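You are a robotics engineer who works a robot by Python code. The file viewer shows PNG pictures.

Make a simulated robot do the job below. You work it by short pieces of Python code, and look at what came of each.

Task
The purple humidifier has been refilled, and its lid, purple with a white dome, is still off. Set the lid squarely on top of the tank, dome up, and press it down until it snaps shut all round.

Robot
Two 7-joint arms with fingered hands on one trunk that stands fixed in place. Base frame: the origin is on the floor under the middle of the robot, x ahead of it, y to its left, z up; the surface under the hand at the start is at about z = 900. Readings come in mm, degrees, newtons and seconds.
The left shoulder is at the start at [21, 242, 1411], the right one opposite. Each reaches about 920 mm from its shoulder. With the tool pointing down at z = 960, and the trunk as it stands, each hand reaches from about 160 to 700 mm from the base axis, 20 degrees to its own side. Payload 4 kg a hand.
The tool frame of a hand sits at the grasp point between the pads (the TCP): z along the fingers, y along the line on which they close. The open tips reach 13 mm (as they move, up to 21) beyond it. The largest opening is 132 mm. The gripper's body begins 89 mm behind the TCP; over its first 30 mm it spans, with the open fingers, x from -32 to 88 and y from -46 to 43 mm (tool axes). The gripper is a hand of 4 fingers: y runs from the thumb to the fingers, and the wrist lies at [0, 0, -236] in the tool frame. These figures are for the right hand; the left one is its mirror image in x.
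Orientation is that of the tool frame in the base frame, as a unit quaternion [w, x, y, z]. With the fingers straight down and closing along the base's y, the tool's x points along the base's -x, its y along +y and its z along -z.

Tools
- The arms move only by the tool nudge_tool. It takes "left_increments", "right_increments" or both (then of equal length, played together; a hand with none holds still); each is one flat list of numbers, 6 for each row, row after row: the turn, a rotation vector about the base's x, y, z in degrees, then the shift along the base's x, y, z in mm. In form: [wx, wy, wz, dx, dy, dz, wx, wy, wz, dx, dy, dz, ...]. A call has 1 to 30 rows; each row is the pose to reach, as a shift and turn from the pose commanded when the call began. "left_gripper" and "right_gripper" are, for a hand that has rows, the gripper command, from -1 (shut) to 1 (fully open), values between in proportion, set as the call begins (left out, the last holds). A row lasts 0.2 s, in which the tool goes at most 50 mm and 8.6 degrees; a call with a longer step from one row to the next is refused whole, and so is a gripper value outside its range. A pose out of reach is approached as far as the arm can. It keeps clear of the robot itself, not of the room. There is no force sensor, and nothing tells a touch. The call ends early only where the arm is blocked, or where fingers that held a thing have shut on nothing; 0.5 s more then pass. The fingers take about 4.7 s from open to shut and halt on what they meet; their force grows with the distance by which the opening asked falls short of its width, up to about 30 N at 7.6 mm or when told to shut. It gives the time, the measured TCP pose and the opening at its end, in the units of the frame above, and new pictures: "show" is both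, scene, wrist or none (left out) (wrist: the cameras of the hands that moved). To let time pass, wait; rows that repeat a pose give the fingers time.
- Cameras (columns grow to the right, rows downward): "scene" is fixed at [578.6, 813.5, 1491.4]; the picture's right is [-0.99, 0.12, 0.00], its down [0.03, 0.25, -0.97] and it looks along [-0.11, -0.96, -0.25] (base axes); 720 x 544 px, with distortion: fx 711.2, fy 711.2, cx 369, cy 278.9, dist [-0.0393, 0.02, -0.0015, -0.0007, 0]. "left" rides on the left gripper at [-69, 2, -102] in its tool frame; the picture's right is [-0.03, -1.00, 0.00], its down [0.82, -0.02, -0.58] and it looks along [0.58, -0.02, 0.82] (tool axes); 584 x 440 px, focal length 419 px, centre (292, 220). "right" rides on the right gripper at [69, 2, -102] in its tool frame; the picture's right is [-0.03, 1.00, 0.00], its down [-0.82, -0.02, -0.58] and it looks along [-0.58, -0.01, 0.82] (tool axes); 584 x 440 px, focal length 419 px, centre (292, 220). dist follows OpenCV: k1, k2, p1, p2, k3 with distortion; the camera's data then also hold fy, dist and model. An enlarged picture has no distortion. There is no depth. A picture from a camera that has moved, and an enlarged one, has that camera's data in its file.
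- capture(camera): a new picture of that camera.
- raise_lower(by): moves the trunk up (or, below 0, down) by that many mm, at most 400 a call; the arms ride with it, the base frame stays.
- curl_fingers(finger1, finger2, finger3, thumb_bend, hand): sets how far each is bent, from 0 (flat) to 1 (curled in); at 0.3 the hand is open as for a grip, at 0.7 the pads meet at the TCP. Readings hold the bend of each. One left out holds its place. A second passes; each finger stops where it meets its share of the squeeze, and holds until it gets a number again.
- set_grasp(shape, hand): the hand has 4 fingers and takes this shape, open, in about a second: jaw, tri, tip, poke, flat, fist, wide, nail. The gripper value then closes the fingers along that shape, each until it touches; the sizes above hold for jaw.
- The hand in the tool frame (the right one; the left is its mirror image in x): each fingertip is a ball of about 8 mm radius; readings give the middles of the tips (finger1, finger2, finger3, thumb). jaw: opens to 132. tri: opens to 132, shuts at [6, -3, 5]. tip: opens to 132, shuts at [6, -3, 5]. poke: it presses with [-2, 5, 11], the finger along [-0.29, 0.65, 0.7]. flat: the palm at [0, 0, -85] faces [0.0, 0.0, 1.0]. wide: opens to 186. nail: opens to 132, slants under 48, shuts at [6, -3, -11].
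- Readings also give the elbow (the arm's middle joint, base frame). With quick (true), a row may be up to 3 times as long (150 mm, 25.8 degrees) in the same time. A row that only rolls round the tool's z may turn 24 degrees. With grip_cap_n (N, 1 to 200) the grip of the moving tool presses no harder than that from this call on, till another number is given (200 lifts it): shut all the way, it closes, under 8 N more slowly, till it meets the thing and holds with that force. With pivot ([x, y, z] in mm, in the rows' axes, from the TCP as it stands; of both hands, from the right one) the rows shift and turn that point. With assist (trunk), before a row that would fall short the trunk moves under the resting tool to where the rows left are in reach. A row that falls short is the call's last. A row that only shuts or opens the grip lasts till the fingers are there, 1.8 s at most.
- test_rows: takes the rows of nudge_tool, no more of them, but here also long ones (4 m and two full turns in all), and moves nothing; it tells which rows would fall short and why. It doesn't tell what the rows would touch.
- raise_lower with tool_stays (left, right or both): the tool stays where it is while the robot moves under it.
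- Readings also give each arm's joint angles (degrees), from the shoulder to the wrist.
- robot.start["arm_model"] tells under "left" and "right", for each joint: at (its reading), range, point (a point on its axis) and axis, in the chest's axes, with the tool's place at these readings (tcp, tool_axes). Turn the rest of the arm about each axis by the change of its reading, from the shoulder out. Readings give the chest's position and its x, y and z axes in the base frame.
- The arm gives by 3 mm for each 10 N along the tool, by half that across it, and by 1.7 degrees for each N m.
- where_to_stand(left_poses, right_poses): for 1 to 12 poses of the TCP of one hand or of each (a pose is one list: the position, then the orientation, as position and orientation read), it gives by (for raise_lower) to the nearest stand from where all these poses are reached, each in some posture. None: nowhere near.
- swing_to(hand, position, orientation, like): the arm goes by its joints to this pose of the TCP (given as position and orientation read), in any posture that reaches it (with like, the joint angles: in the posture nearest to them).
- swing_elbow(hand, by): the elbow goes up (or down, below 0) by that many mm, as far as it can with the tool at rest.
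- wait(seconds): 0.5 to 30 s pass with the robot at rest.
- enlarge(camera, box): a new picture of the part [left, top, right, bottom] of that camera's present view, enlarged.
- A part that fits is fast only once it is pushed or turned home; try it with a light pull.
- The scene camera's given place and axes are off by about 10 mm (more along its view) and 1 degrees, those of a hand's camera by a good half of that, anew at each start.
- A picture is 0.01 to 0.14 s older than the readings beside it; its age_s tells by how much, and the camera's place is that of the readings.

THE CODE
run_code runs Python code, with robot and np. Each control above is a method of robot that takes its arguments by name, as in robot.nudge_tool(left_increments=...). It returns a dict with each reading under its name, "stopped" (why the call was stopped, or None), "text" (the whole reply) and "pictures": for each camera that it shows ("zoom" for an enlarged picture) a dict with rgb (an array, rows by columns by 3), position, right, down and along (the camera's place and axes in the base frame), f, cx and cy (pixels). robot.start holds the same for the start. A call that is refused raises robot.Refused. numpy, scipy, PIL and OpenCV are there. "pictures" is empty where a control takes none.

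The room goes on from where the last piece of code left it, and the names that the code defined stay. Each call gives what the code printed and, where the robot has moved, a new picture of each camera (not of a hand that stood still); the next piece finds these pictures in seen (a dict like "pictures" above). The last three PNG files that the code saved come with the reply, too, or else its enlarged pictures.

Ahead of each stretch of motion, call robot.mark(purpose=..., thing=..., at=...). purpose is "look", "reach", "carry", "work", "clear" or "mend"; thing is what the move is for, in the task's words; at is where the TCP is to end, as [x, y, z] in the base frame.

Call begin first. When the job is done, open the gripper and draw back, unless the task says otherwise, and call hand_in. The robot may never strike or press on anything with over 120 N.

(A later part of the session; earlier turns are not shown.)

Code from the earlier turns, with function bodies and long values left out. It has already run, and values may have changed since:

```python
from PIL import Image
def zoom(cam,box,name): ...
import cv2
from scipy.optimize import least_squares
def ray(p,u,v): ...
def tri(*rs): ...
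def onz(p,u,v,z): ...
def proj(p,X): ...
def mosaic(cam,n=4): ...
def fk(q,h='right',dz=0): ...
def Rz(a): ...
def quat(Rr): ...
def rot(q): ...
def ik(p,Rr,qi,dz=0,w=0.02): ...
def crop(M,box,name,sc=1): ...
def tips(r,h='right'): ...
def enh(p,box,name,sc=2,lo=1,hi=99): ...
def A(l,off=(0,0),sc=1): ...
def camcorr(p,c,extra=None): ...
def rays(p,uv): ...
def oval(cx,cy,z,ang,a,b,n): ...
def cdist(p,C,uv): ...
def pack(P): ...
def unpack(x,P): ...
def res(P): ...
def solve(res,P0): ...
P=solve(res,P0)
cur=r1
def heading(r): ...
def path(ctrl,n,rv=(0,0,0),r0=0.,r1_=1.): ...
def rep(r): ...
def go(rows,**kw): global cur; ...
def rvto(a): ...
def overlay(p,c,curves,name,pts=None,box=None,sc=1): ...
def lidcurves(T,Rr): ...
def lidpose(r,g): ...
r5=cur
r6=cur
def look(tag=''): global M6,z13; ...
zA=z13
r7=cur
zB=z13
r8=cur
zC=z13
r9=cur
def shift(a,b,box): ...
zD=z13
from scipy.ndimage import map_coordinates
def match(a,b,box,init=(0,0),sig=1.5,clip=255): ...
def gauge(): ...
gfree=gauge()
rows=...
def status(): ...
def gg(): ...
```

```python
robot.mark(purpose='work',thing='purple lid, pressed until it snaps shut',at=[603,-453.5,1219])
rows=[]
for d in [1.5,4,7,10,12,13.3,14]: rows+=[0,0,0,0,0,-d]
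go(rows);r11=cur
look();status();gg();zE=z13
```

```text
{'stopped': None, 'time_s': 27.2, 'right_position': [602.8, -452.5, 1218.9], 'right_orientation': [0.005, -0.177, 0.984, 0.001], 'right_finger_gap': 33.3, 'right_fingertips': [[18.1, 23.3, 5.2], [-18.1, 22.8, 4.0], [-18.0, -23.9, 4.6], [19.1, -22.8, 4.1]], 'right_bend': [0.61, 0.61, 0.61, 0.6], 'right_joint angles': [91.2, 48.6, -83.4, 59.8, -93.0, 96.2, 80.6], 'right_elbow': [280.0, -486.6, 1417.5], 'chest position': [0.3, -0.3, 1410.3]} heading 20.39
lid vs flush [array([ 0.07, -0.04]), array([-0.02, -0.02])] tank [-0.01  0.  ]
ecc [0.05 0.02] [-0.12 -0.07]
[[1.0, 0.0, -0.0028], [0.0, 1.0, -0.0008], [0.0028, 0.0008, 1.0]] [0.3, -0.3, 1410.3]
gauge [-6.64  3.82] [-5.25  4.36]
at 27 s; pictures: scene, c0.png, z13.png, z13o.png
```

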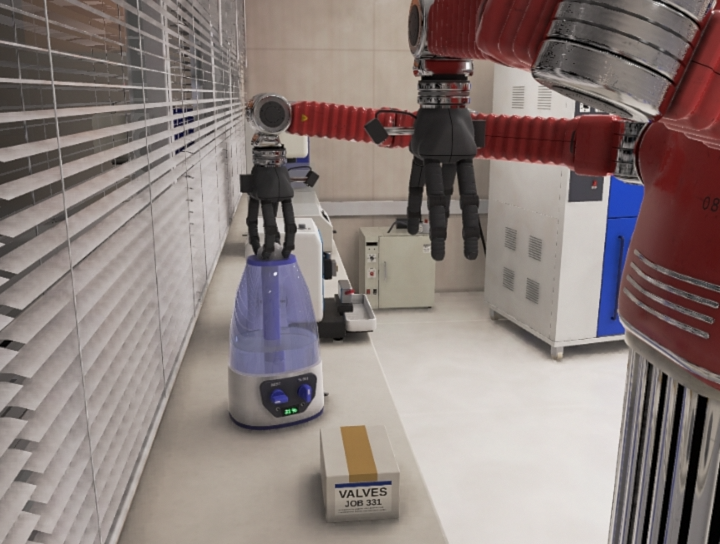

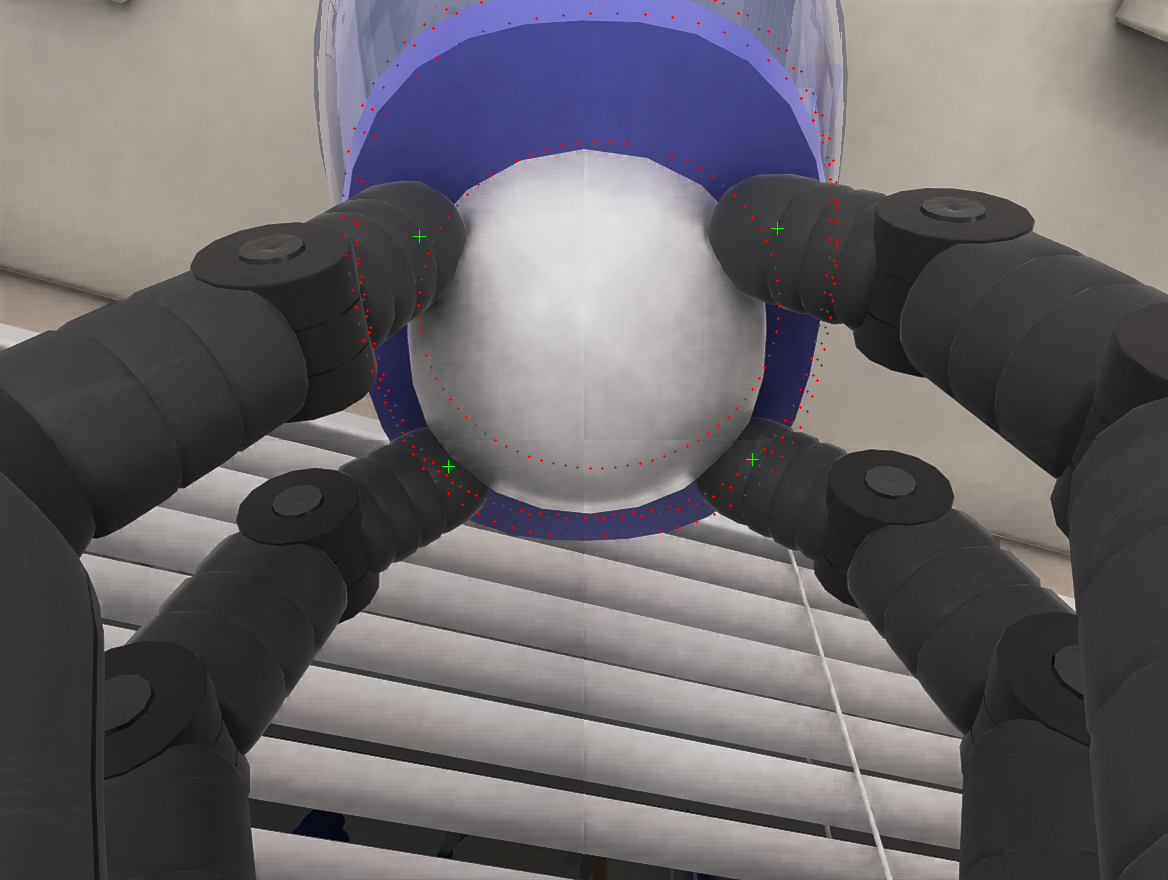

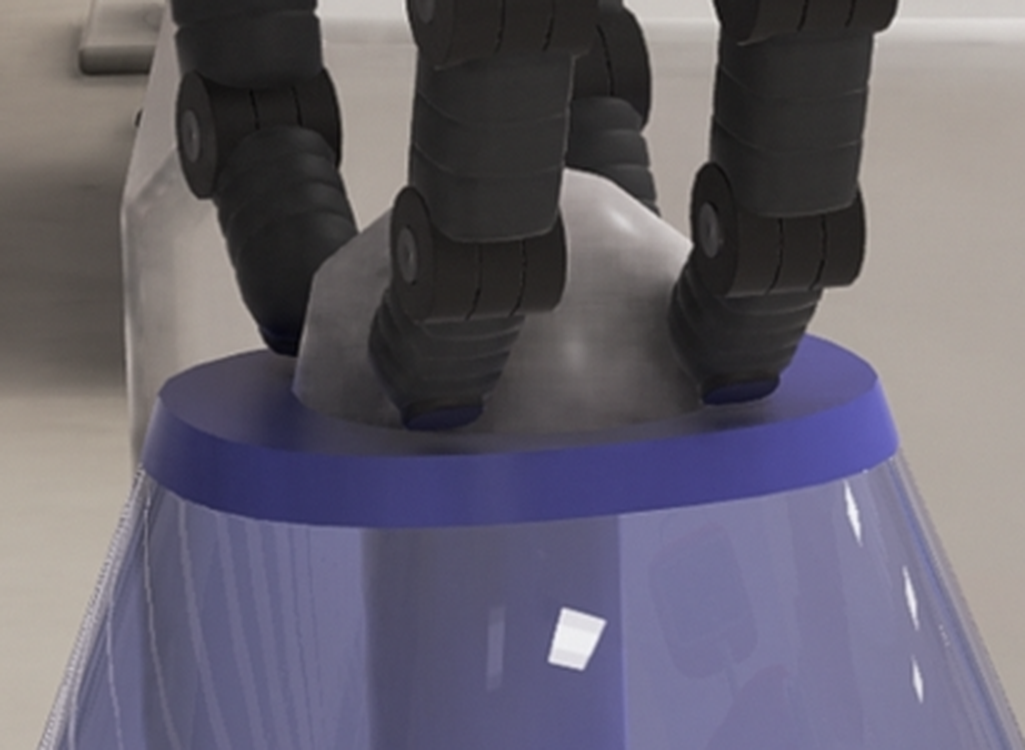

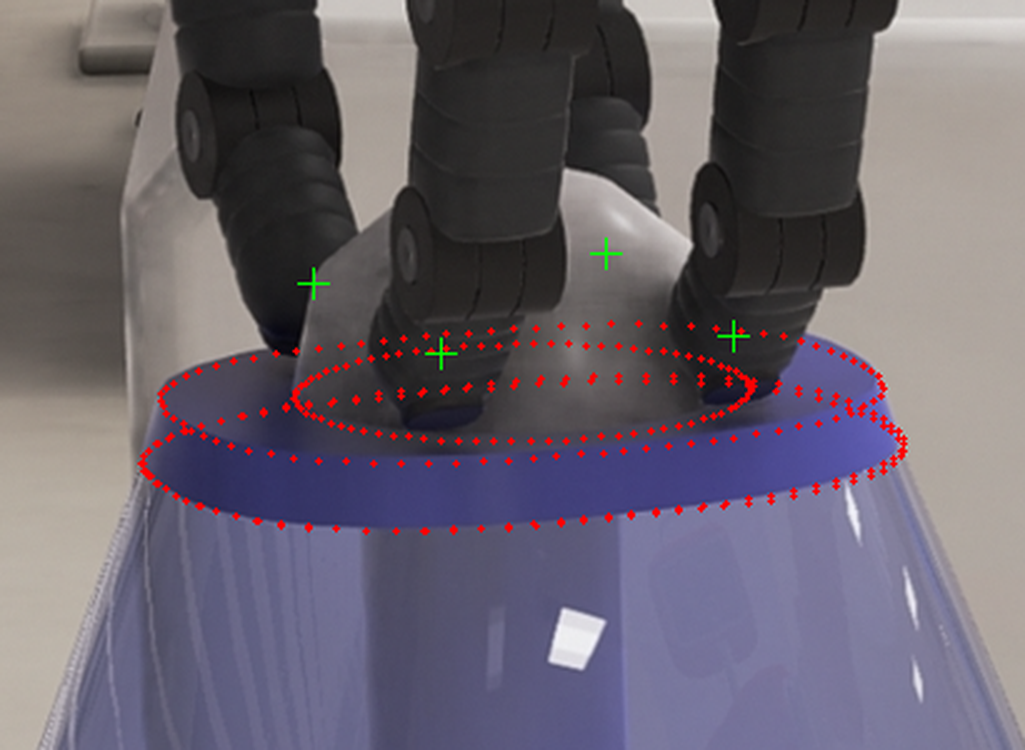

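```python
robot.mark(purpose='work',thing='purple lid, light pull to check the snap',at=[603,-453.5,1220])
rows=[]
for d in [3,7,11,13.3,14.4]: rows+=[0,0,0,0,0,d]
go(rows);r12=cur
look();status();gg();zF=z13
```

```text
{'stopped': None, 'time_s': 28.7, 'right_position': [603.0, -452.8, 1219.3], 'right_orientation': [-0.001, -0.178, 0.984, 0.001], 'right_finger_gap': 33.1, 'right_fingertips': [[18.0, 23.8, 5.3], [-18.2, 22.6, 4.7], [-18.3, -23.3, 4.8], [19.1, -22.8, 4.1]], 'right_bend': [0.61, 0.61, 0.61, 0.6], 'right_joint angles': [91.4, 48.5, -83.5, 59.7, -92.9, 96.8, 80.6], 'right_elbow': [276.0, -486.6, 1421.3], 'chest position': [2.5, 0.2, 1409.1]} heading 20.51
lid vs flush [array([ 0.05, -0.01]), array([-0.02, -0.05])] tank [-0.01  0.01]
ecc [ 0.07 -0.01] [-0.1  -0.09]
[[1.0, 0.0, -0.0046], [0.0, 1.0, -0.0001], [0.0046, 0.0001, 1.0]] [2.5, 0.2, 1409.1]
gauge [ 0.4 -0.1] [0.52 0.54]
at 29 s; pictures: scene, c0.png, z13.png, z13o.png
```

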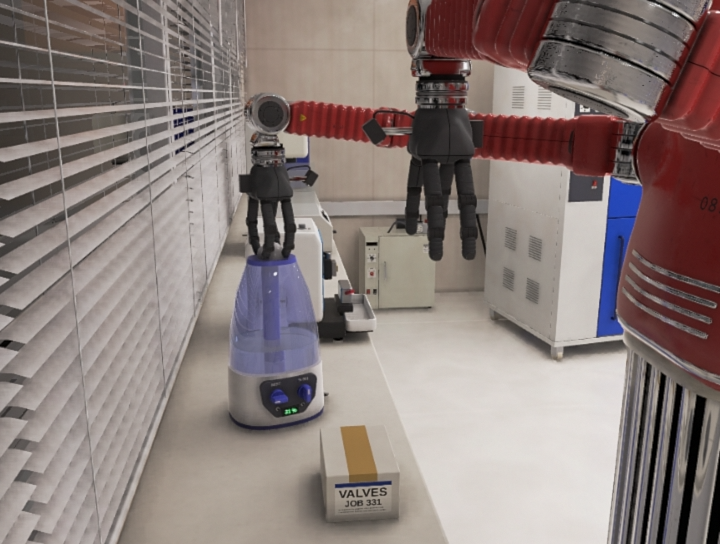

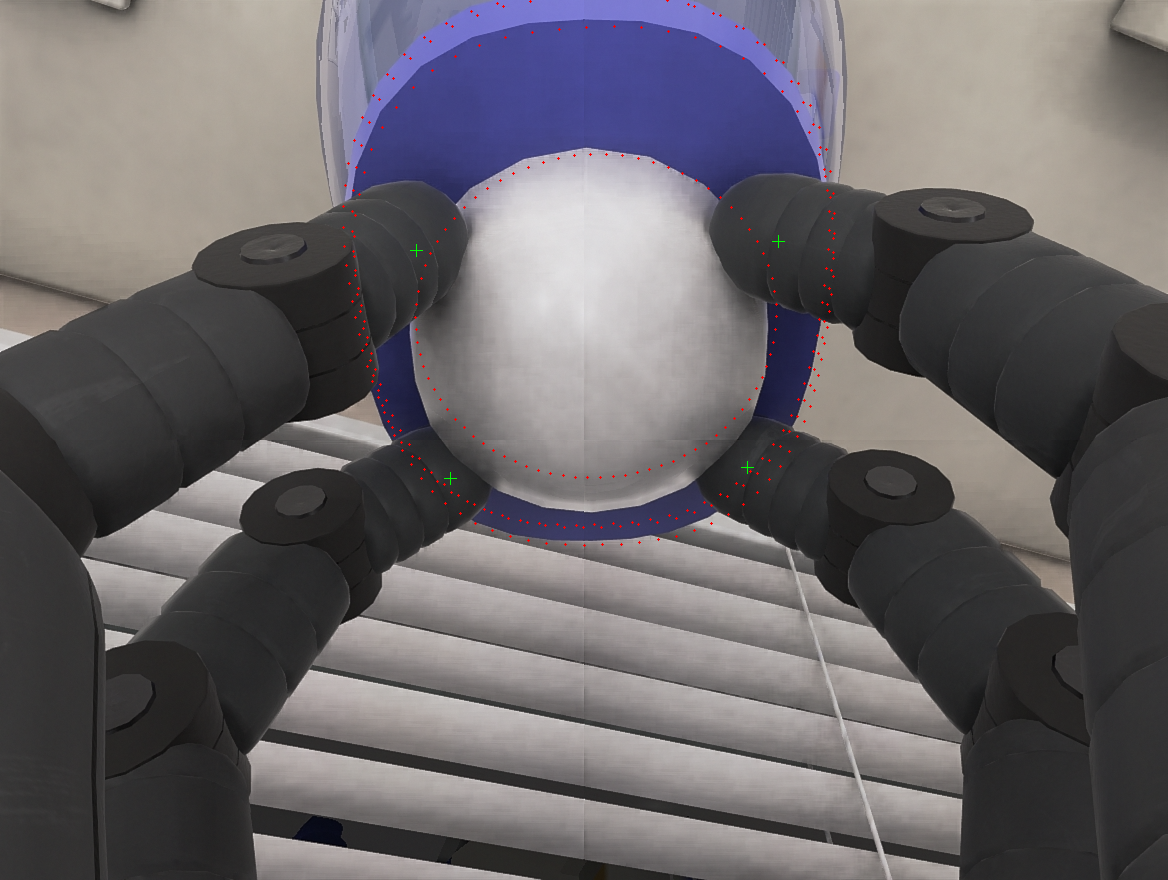

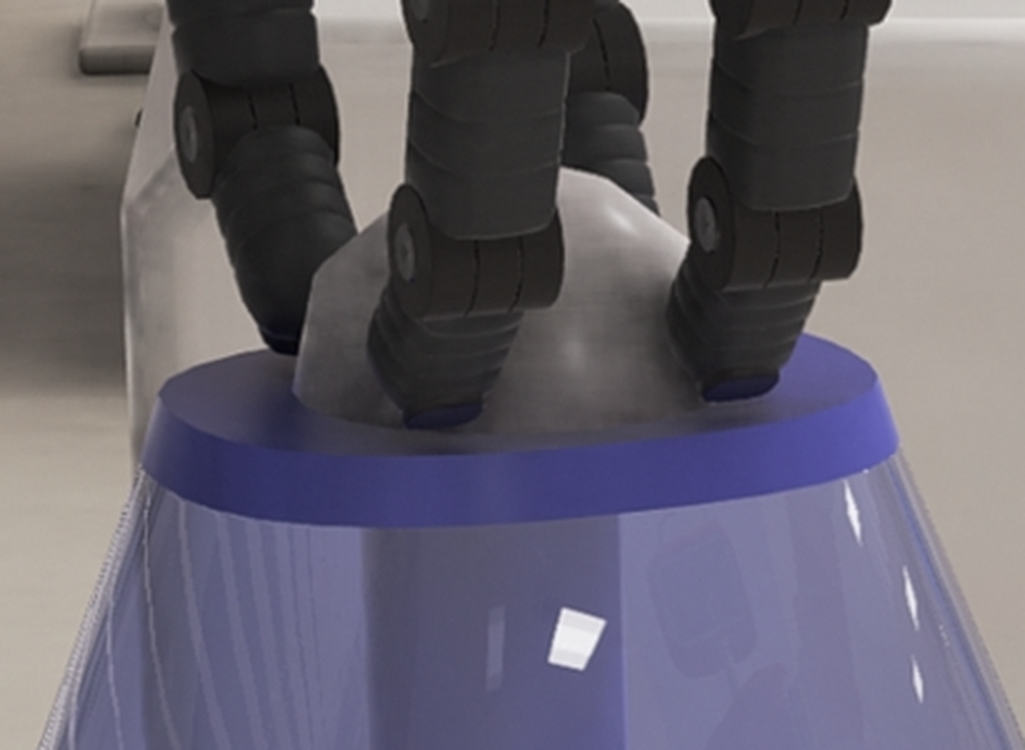

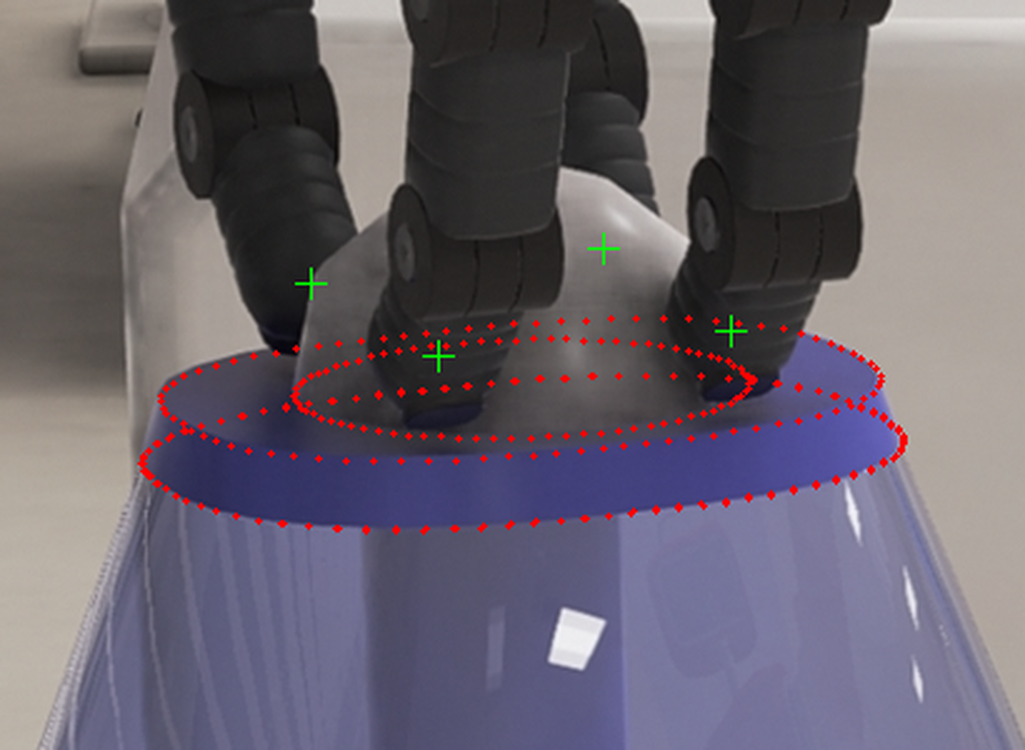

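```python
E=[490,-485,1295]
rows=[0.]*6+path([[603,-453,1270],[590,-457,1295],E],11)
t=robot.test_rows(right_increments=rows)['text'];print(t)
if 'fall short:' not in t:
    robot.mark(purpose='clear',thing='purple lid on the humidifier',at=E)
    go([0.]*6,right_gripper=-0.1)
    if cur['right_finger_gap']>50:
        go(rows[6:],right_gripper=1)
    z13=robot.enlarge(camera='scene',box=[212,210,332,300])['pictures']['zoom'];crop(z13,(150,130,560,430),'z13',2.5)
    status()
    pr=robot.capture(camera='right')['pictures']['right']
    u,v=proj(camcorr(pr,P['hc']),[603,-454,1205])[0]
    zz=zoom('right',[max(0,u-120),max(0,v-90),min(584,u+120),min(440,v+90)],'zz')
```

```text
every row is in reach
right fingertips at the last pose, as now bent (base frame): [[465.0, -470.0, 1291.0], [499.0, -459.0, 1291.0], [515.0, -502.0, 1290.0], [480.0, -515.0, 1291.0]]
{'stopped': None, 'time_s': 30.0, 'right_position': [603.1, -453.6, 1219.8], 'right_orientation': [-0.002, -0.178, 0.984, 0.0], 'right_finger_gap': 59.2, 'right_fingertips': [[17.7, 37.9, 4.7], [-18.5, 38.2, 5.0], [-18.0, -37.6, 5.0], [19.6, -37.3, 5.4]], 'right_bend': [0.52, 0.52, 0.52, 0.52], 'right_joint angles': [91.5, 48.5, -83.5, 59.6, -93.0, 96.9, 80.5], 'right_elbow': [276.0, -486.6, 1421.3], 'chest position': [2.5, -0.0, 1409.1]} heading 20.51
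{'stopped': None, 'time_s': 32.7, 'right_position': [489.1, -485.6, 1296.4], 'right_orientation': [-0.001, -0.178, 0.984, 0.0], 'right_finger_gap': 130.8, 'right_fingertips': [[17.6, 74.7, 4.0], [-18.3, 74.0, 5.4], [-17.7, -74.0, 4.6], [19.1, -74.0, 5.3]], 'right_bend': [0.3, 0.3, 0.3, 0.31], 'right_joint angles': [97.0, 67.3, -79.2, 85.5, -88.5, 107.3, 88.3], 'right_elbow': [184.1, -555.7, 1437.7], 'chest position': [2.4, -0.0, 1409.1]} heading 20.51
lid vs flush [array([ 0.31, -0.03]), array([0.07, 0.02])] tank [-0.01  0.  ]
ecc [ 0.3 -0. ] [0.08 0.08]
[[1.0, 0.0, -0.0045], [0.0, 1.0, 0.0], [0.0045, 0.0, 1.0]] [2.4, -0.0, 1409.1]
zz (440, 584, 3) {'position': array([ 423.6, -508.5, 1395.9]), 'right': array([-0.3255,  0.9456,  0.0023]), 'down': array([0.7718, 0.2644, 0.5783]), 'along': array([ 0.5462,  0.19  , -0.8158]), 'f': 1019.7, 'cx': 315.4, 'cy': 77.4, 'age_s': 0.046}
at 33 s; pictures: scene, right, z13.png, zz.png
```

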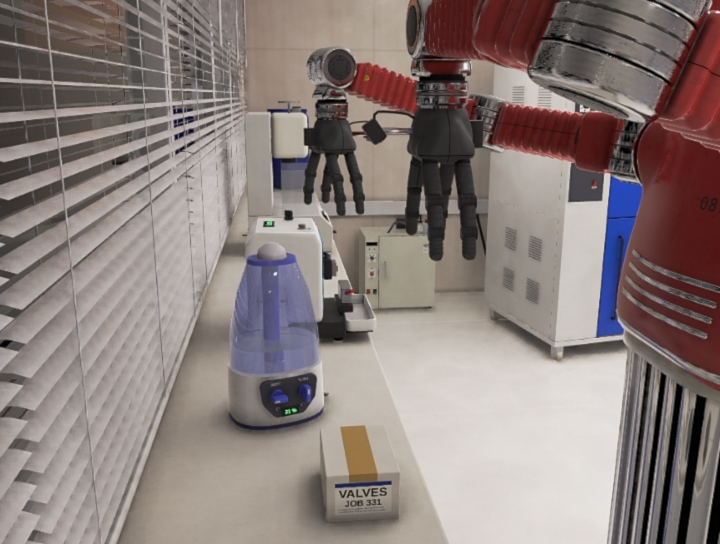

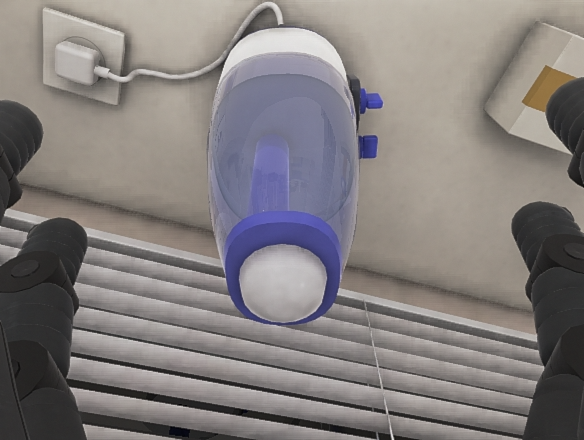

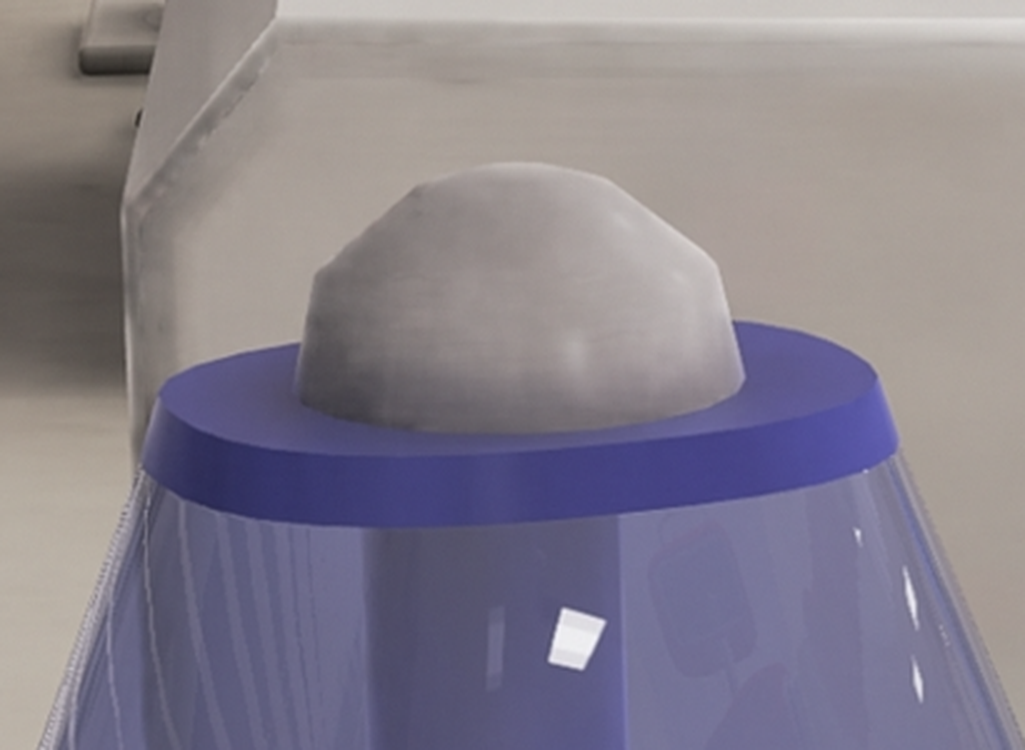

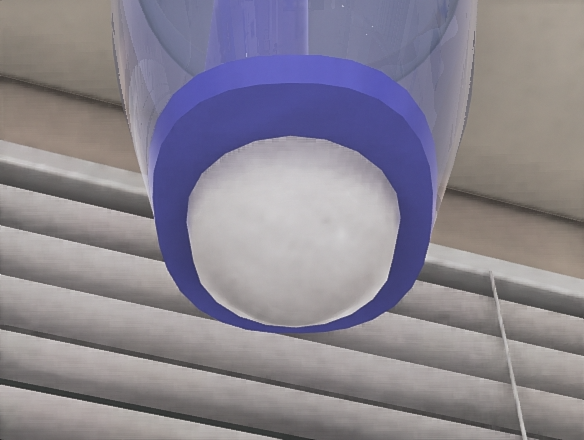

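Request:
hand_in()

```text
Handed in.
```

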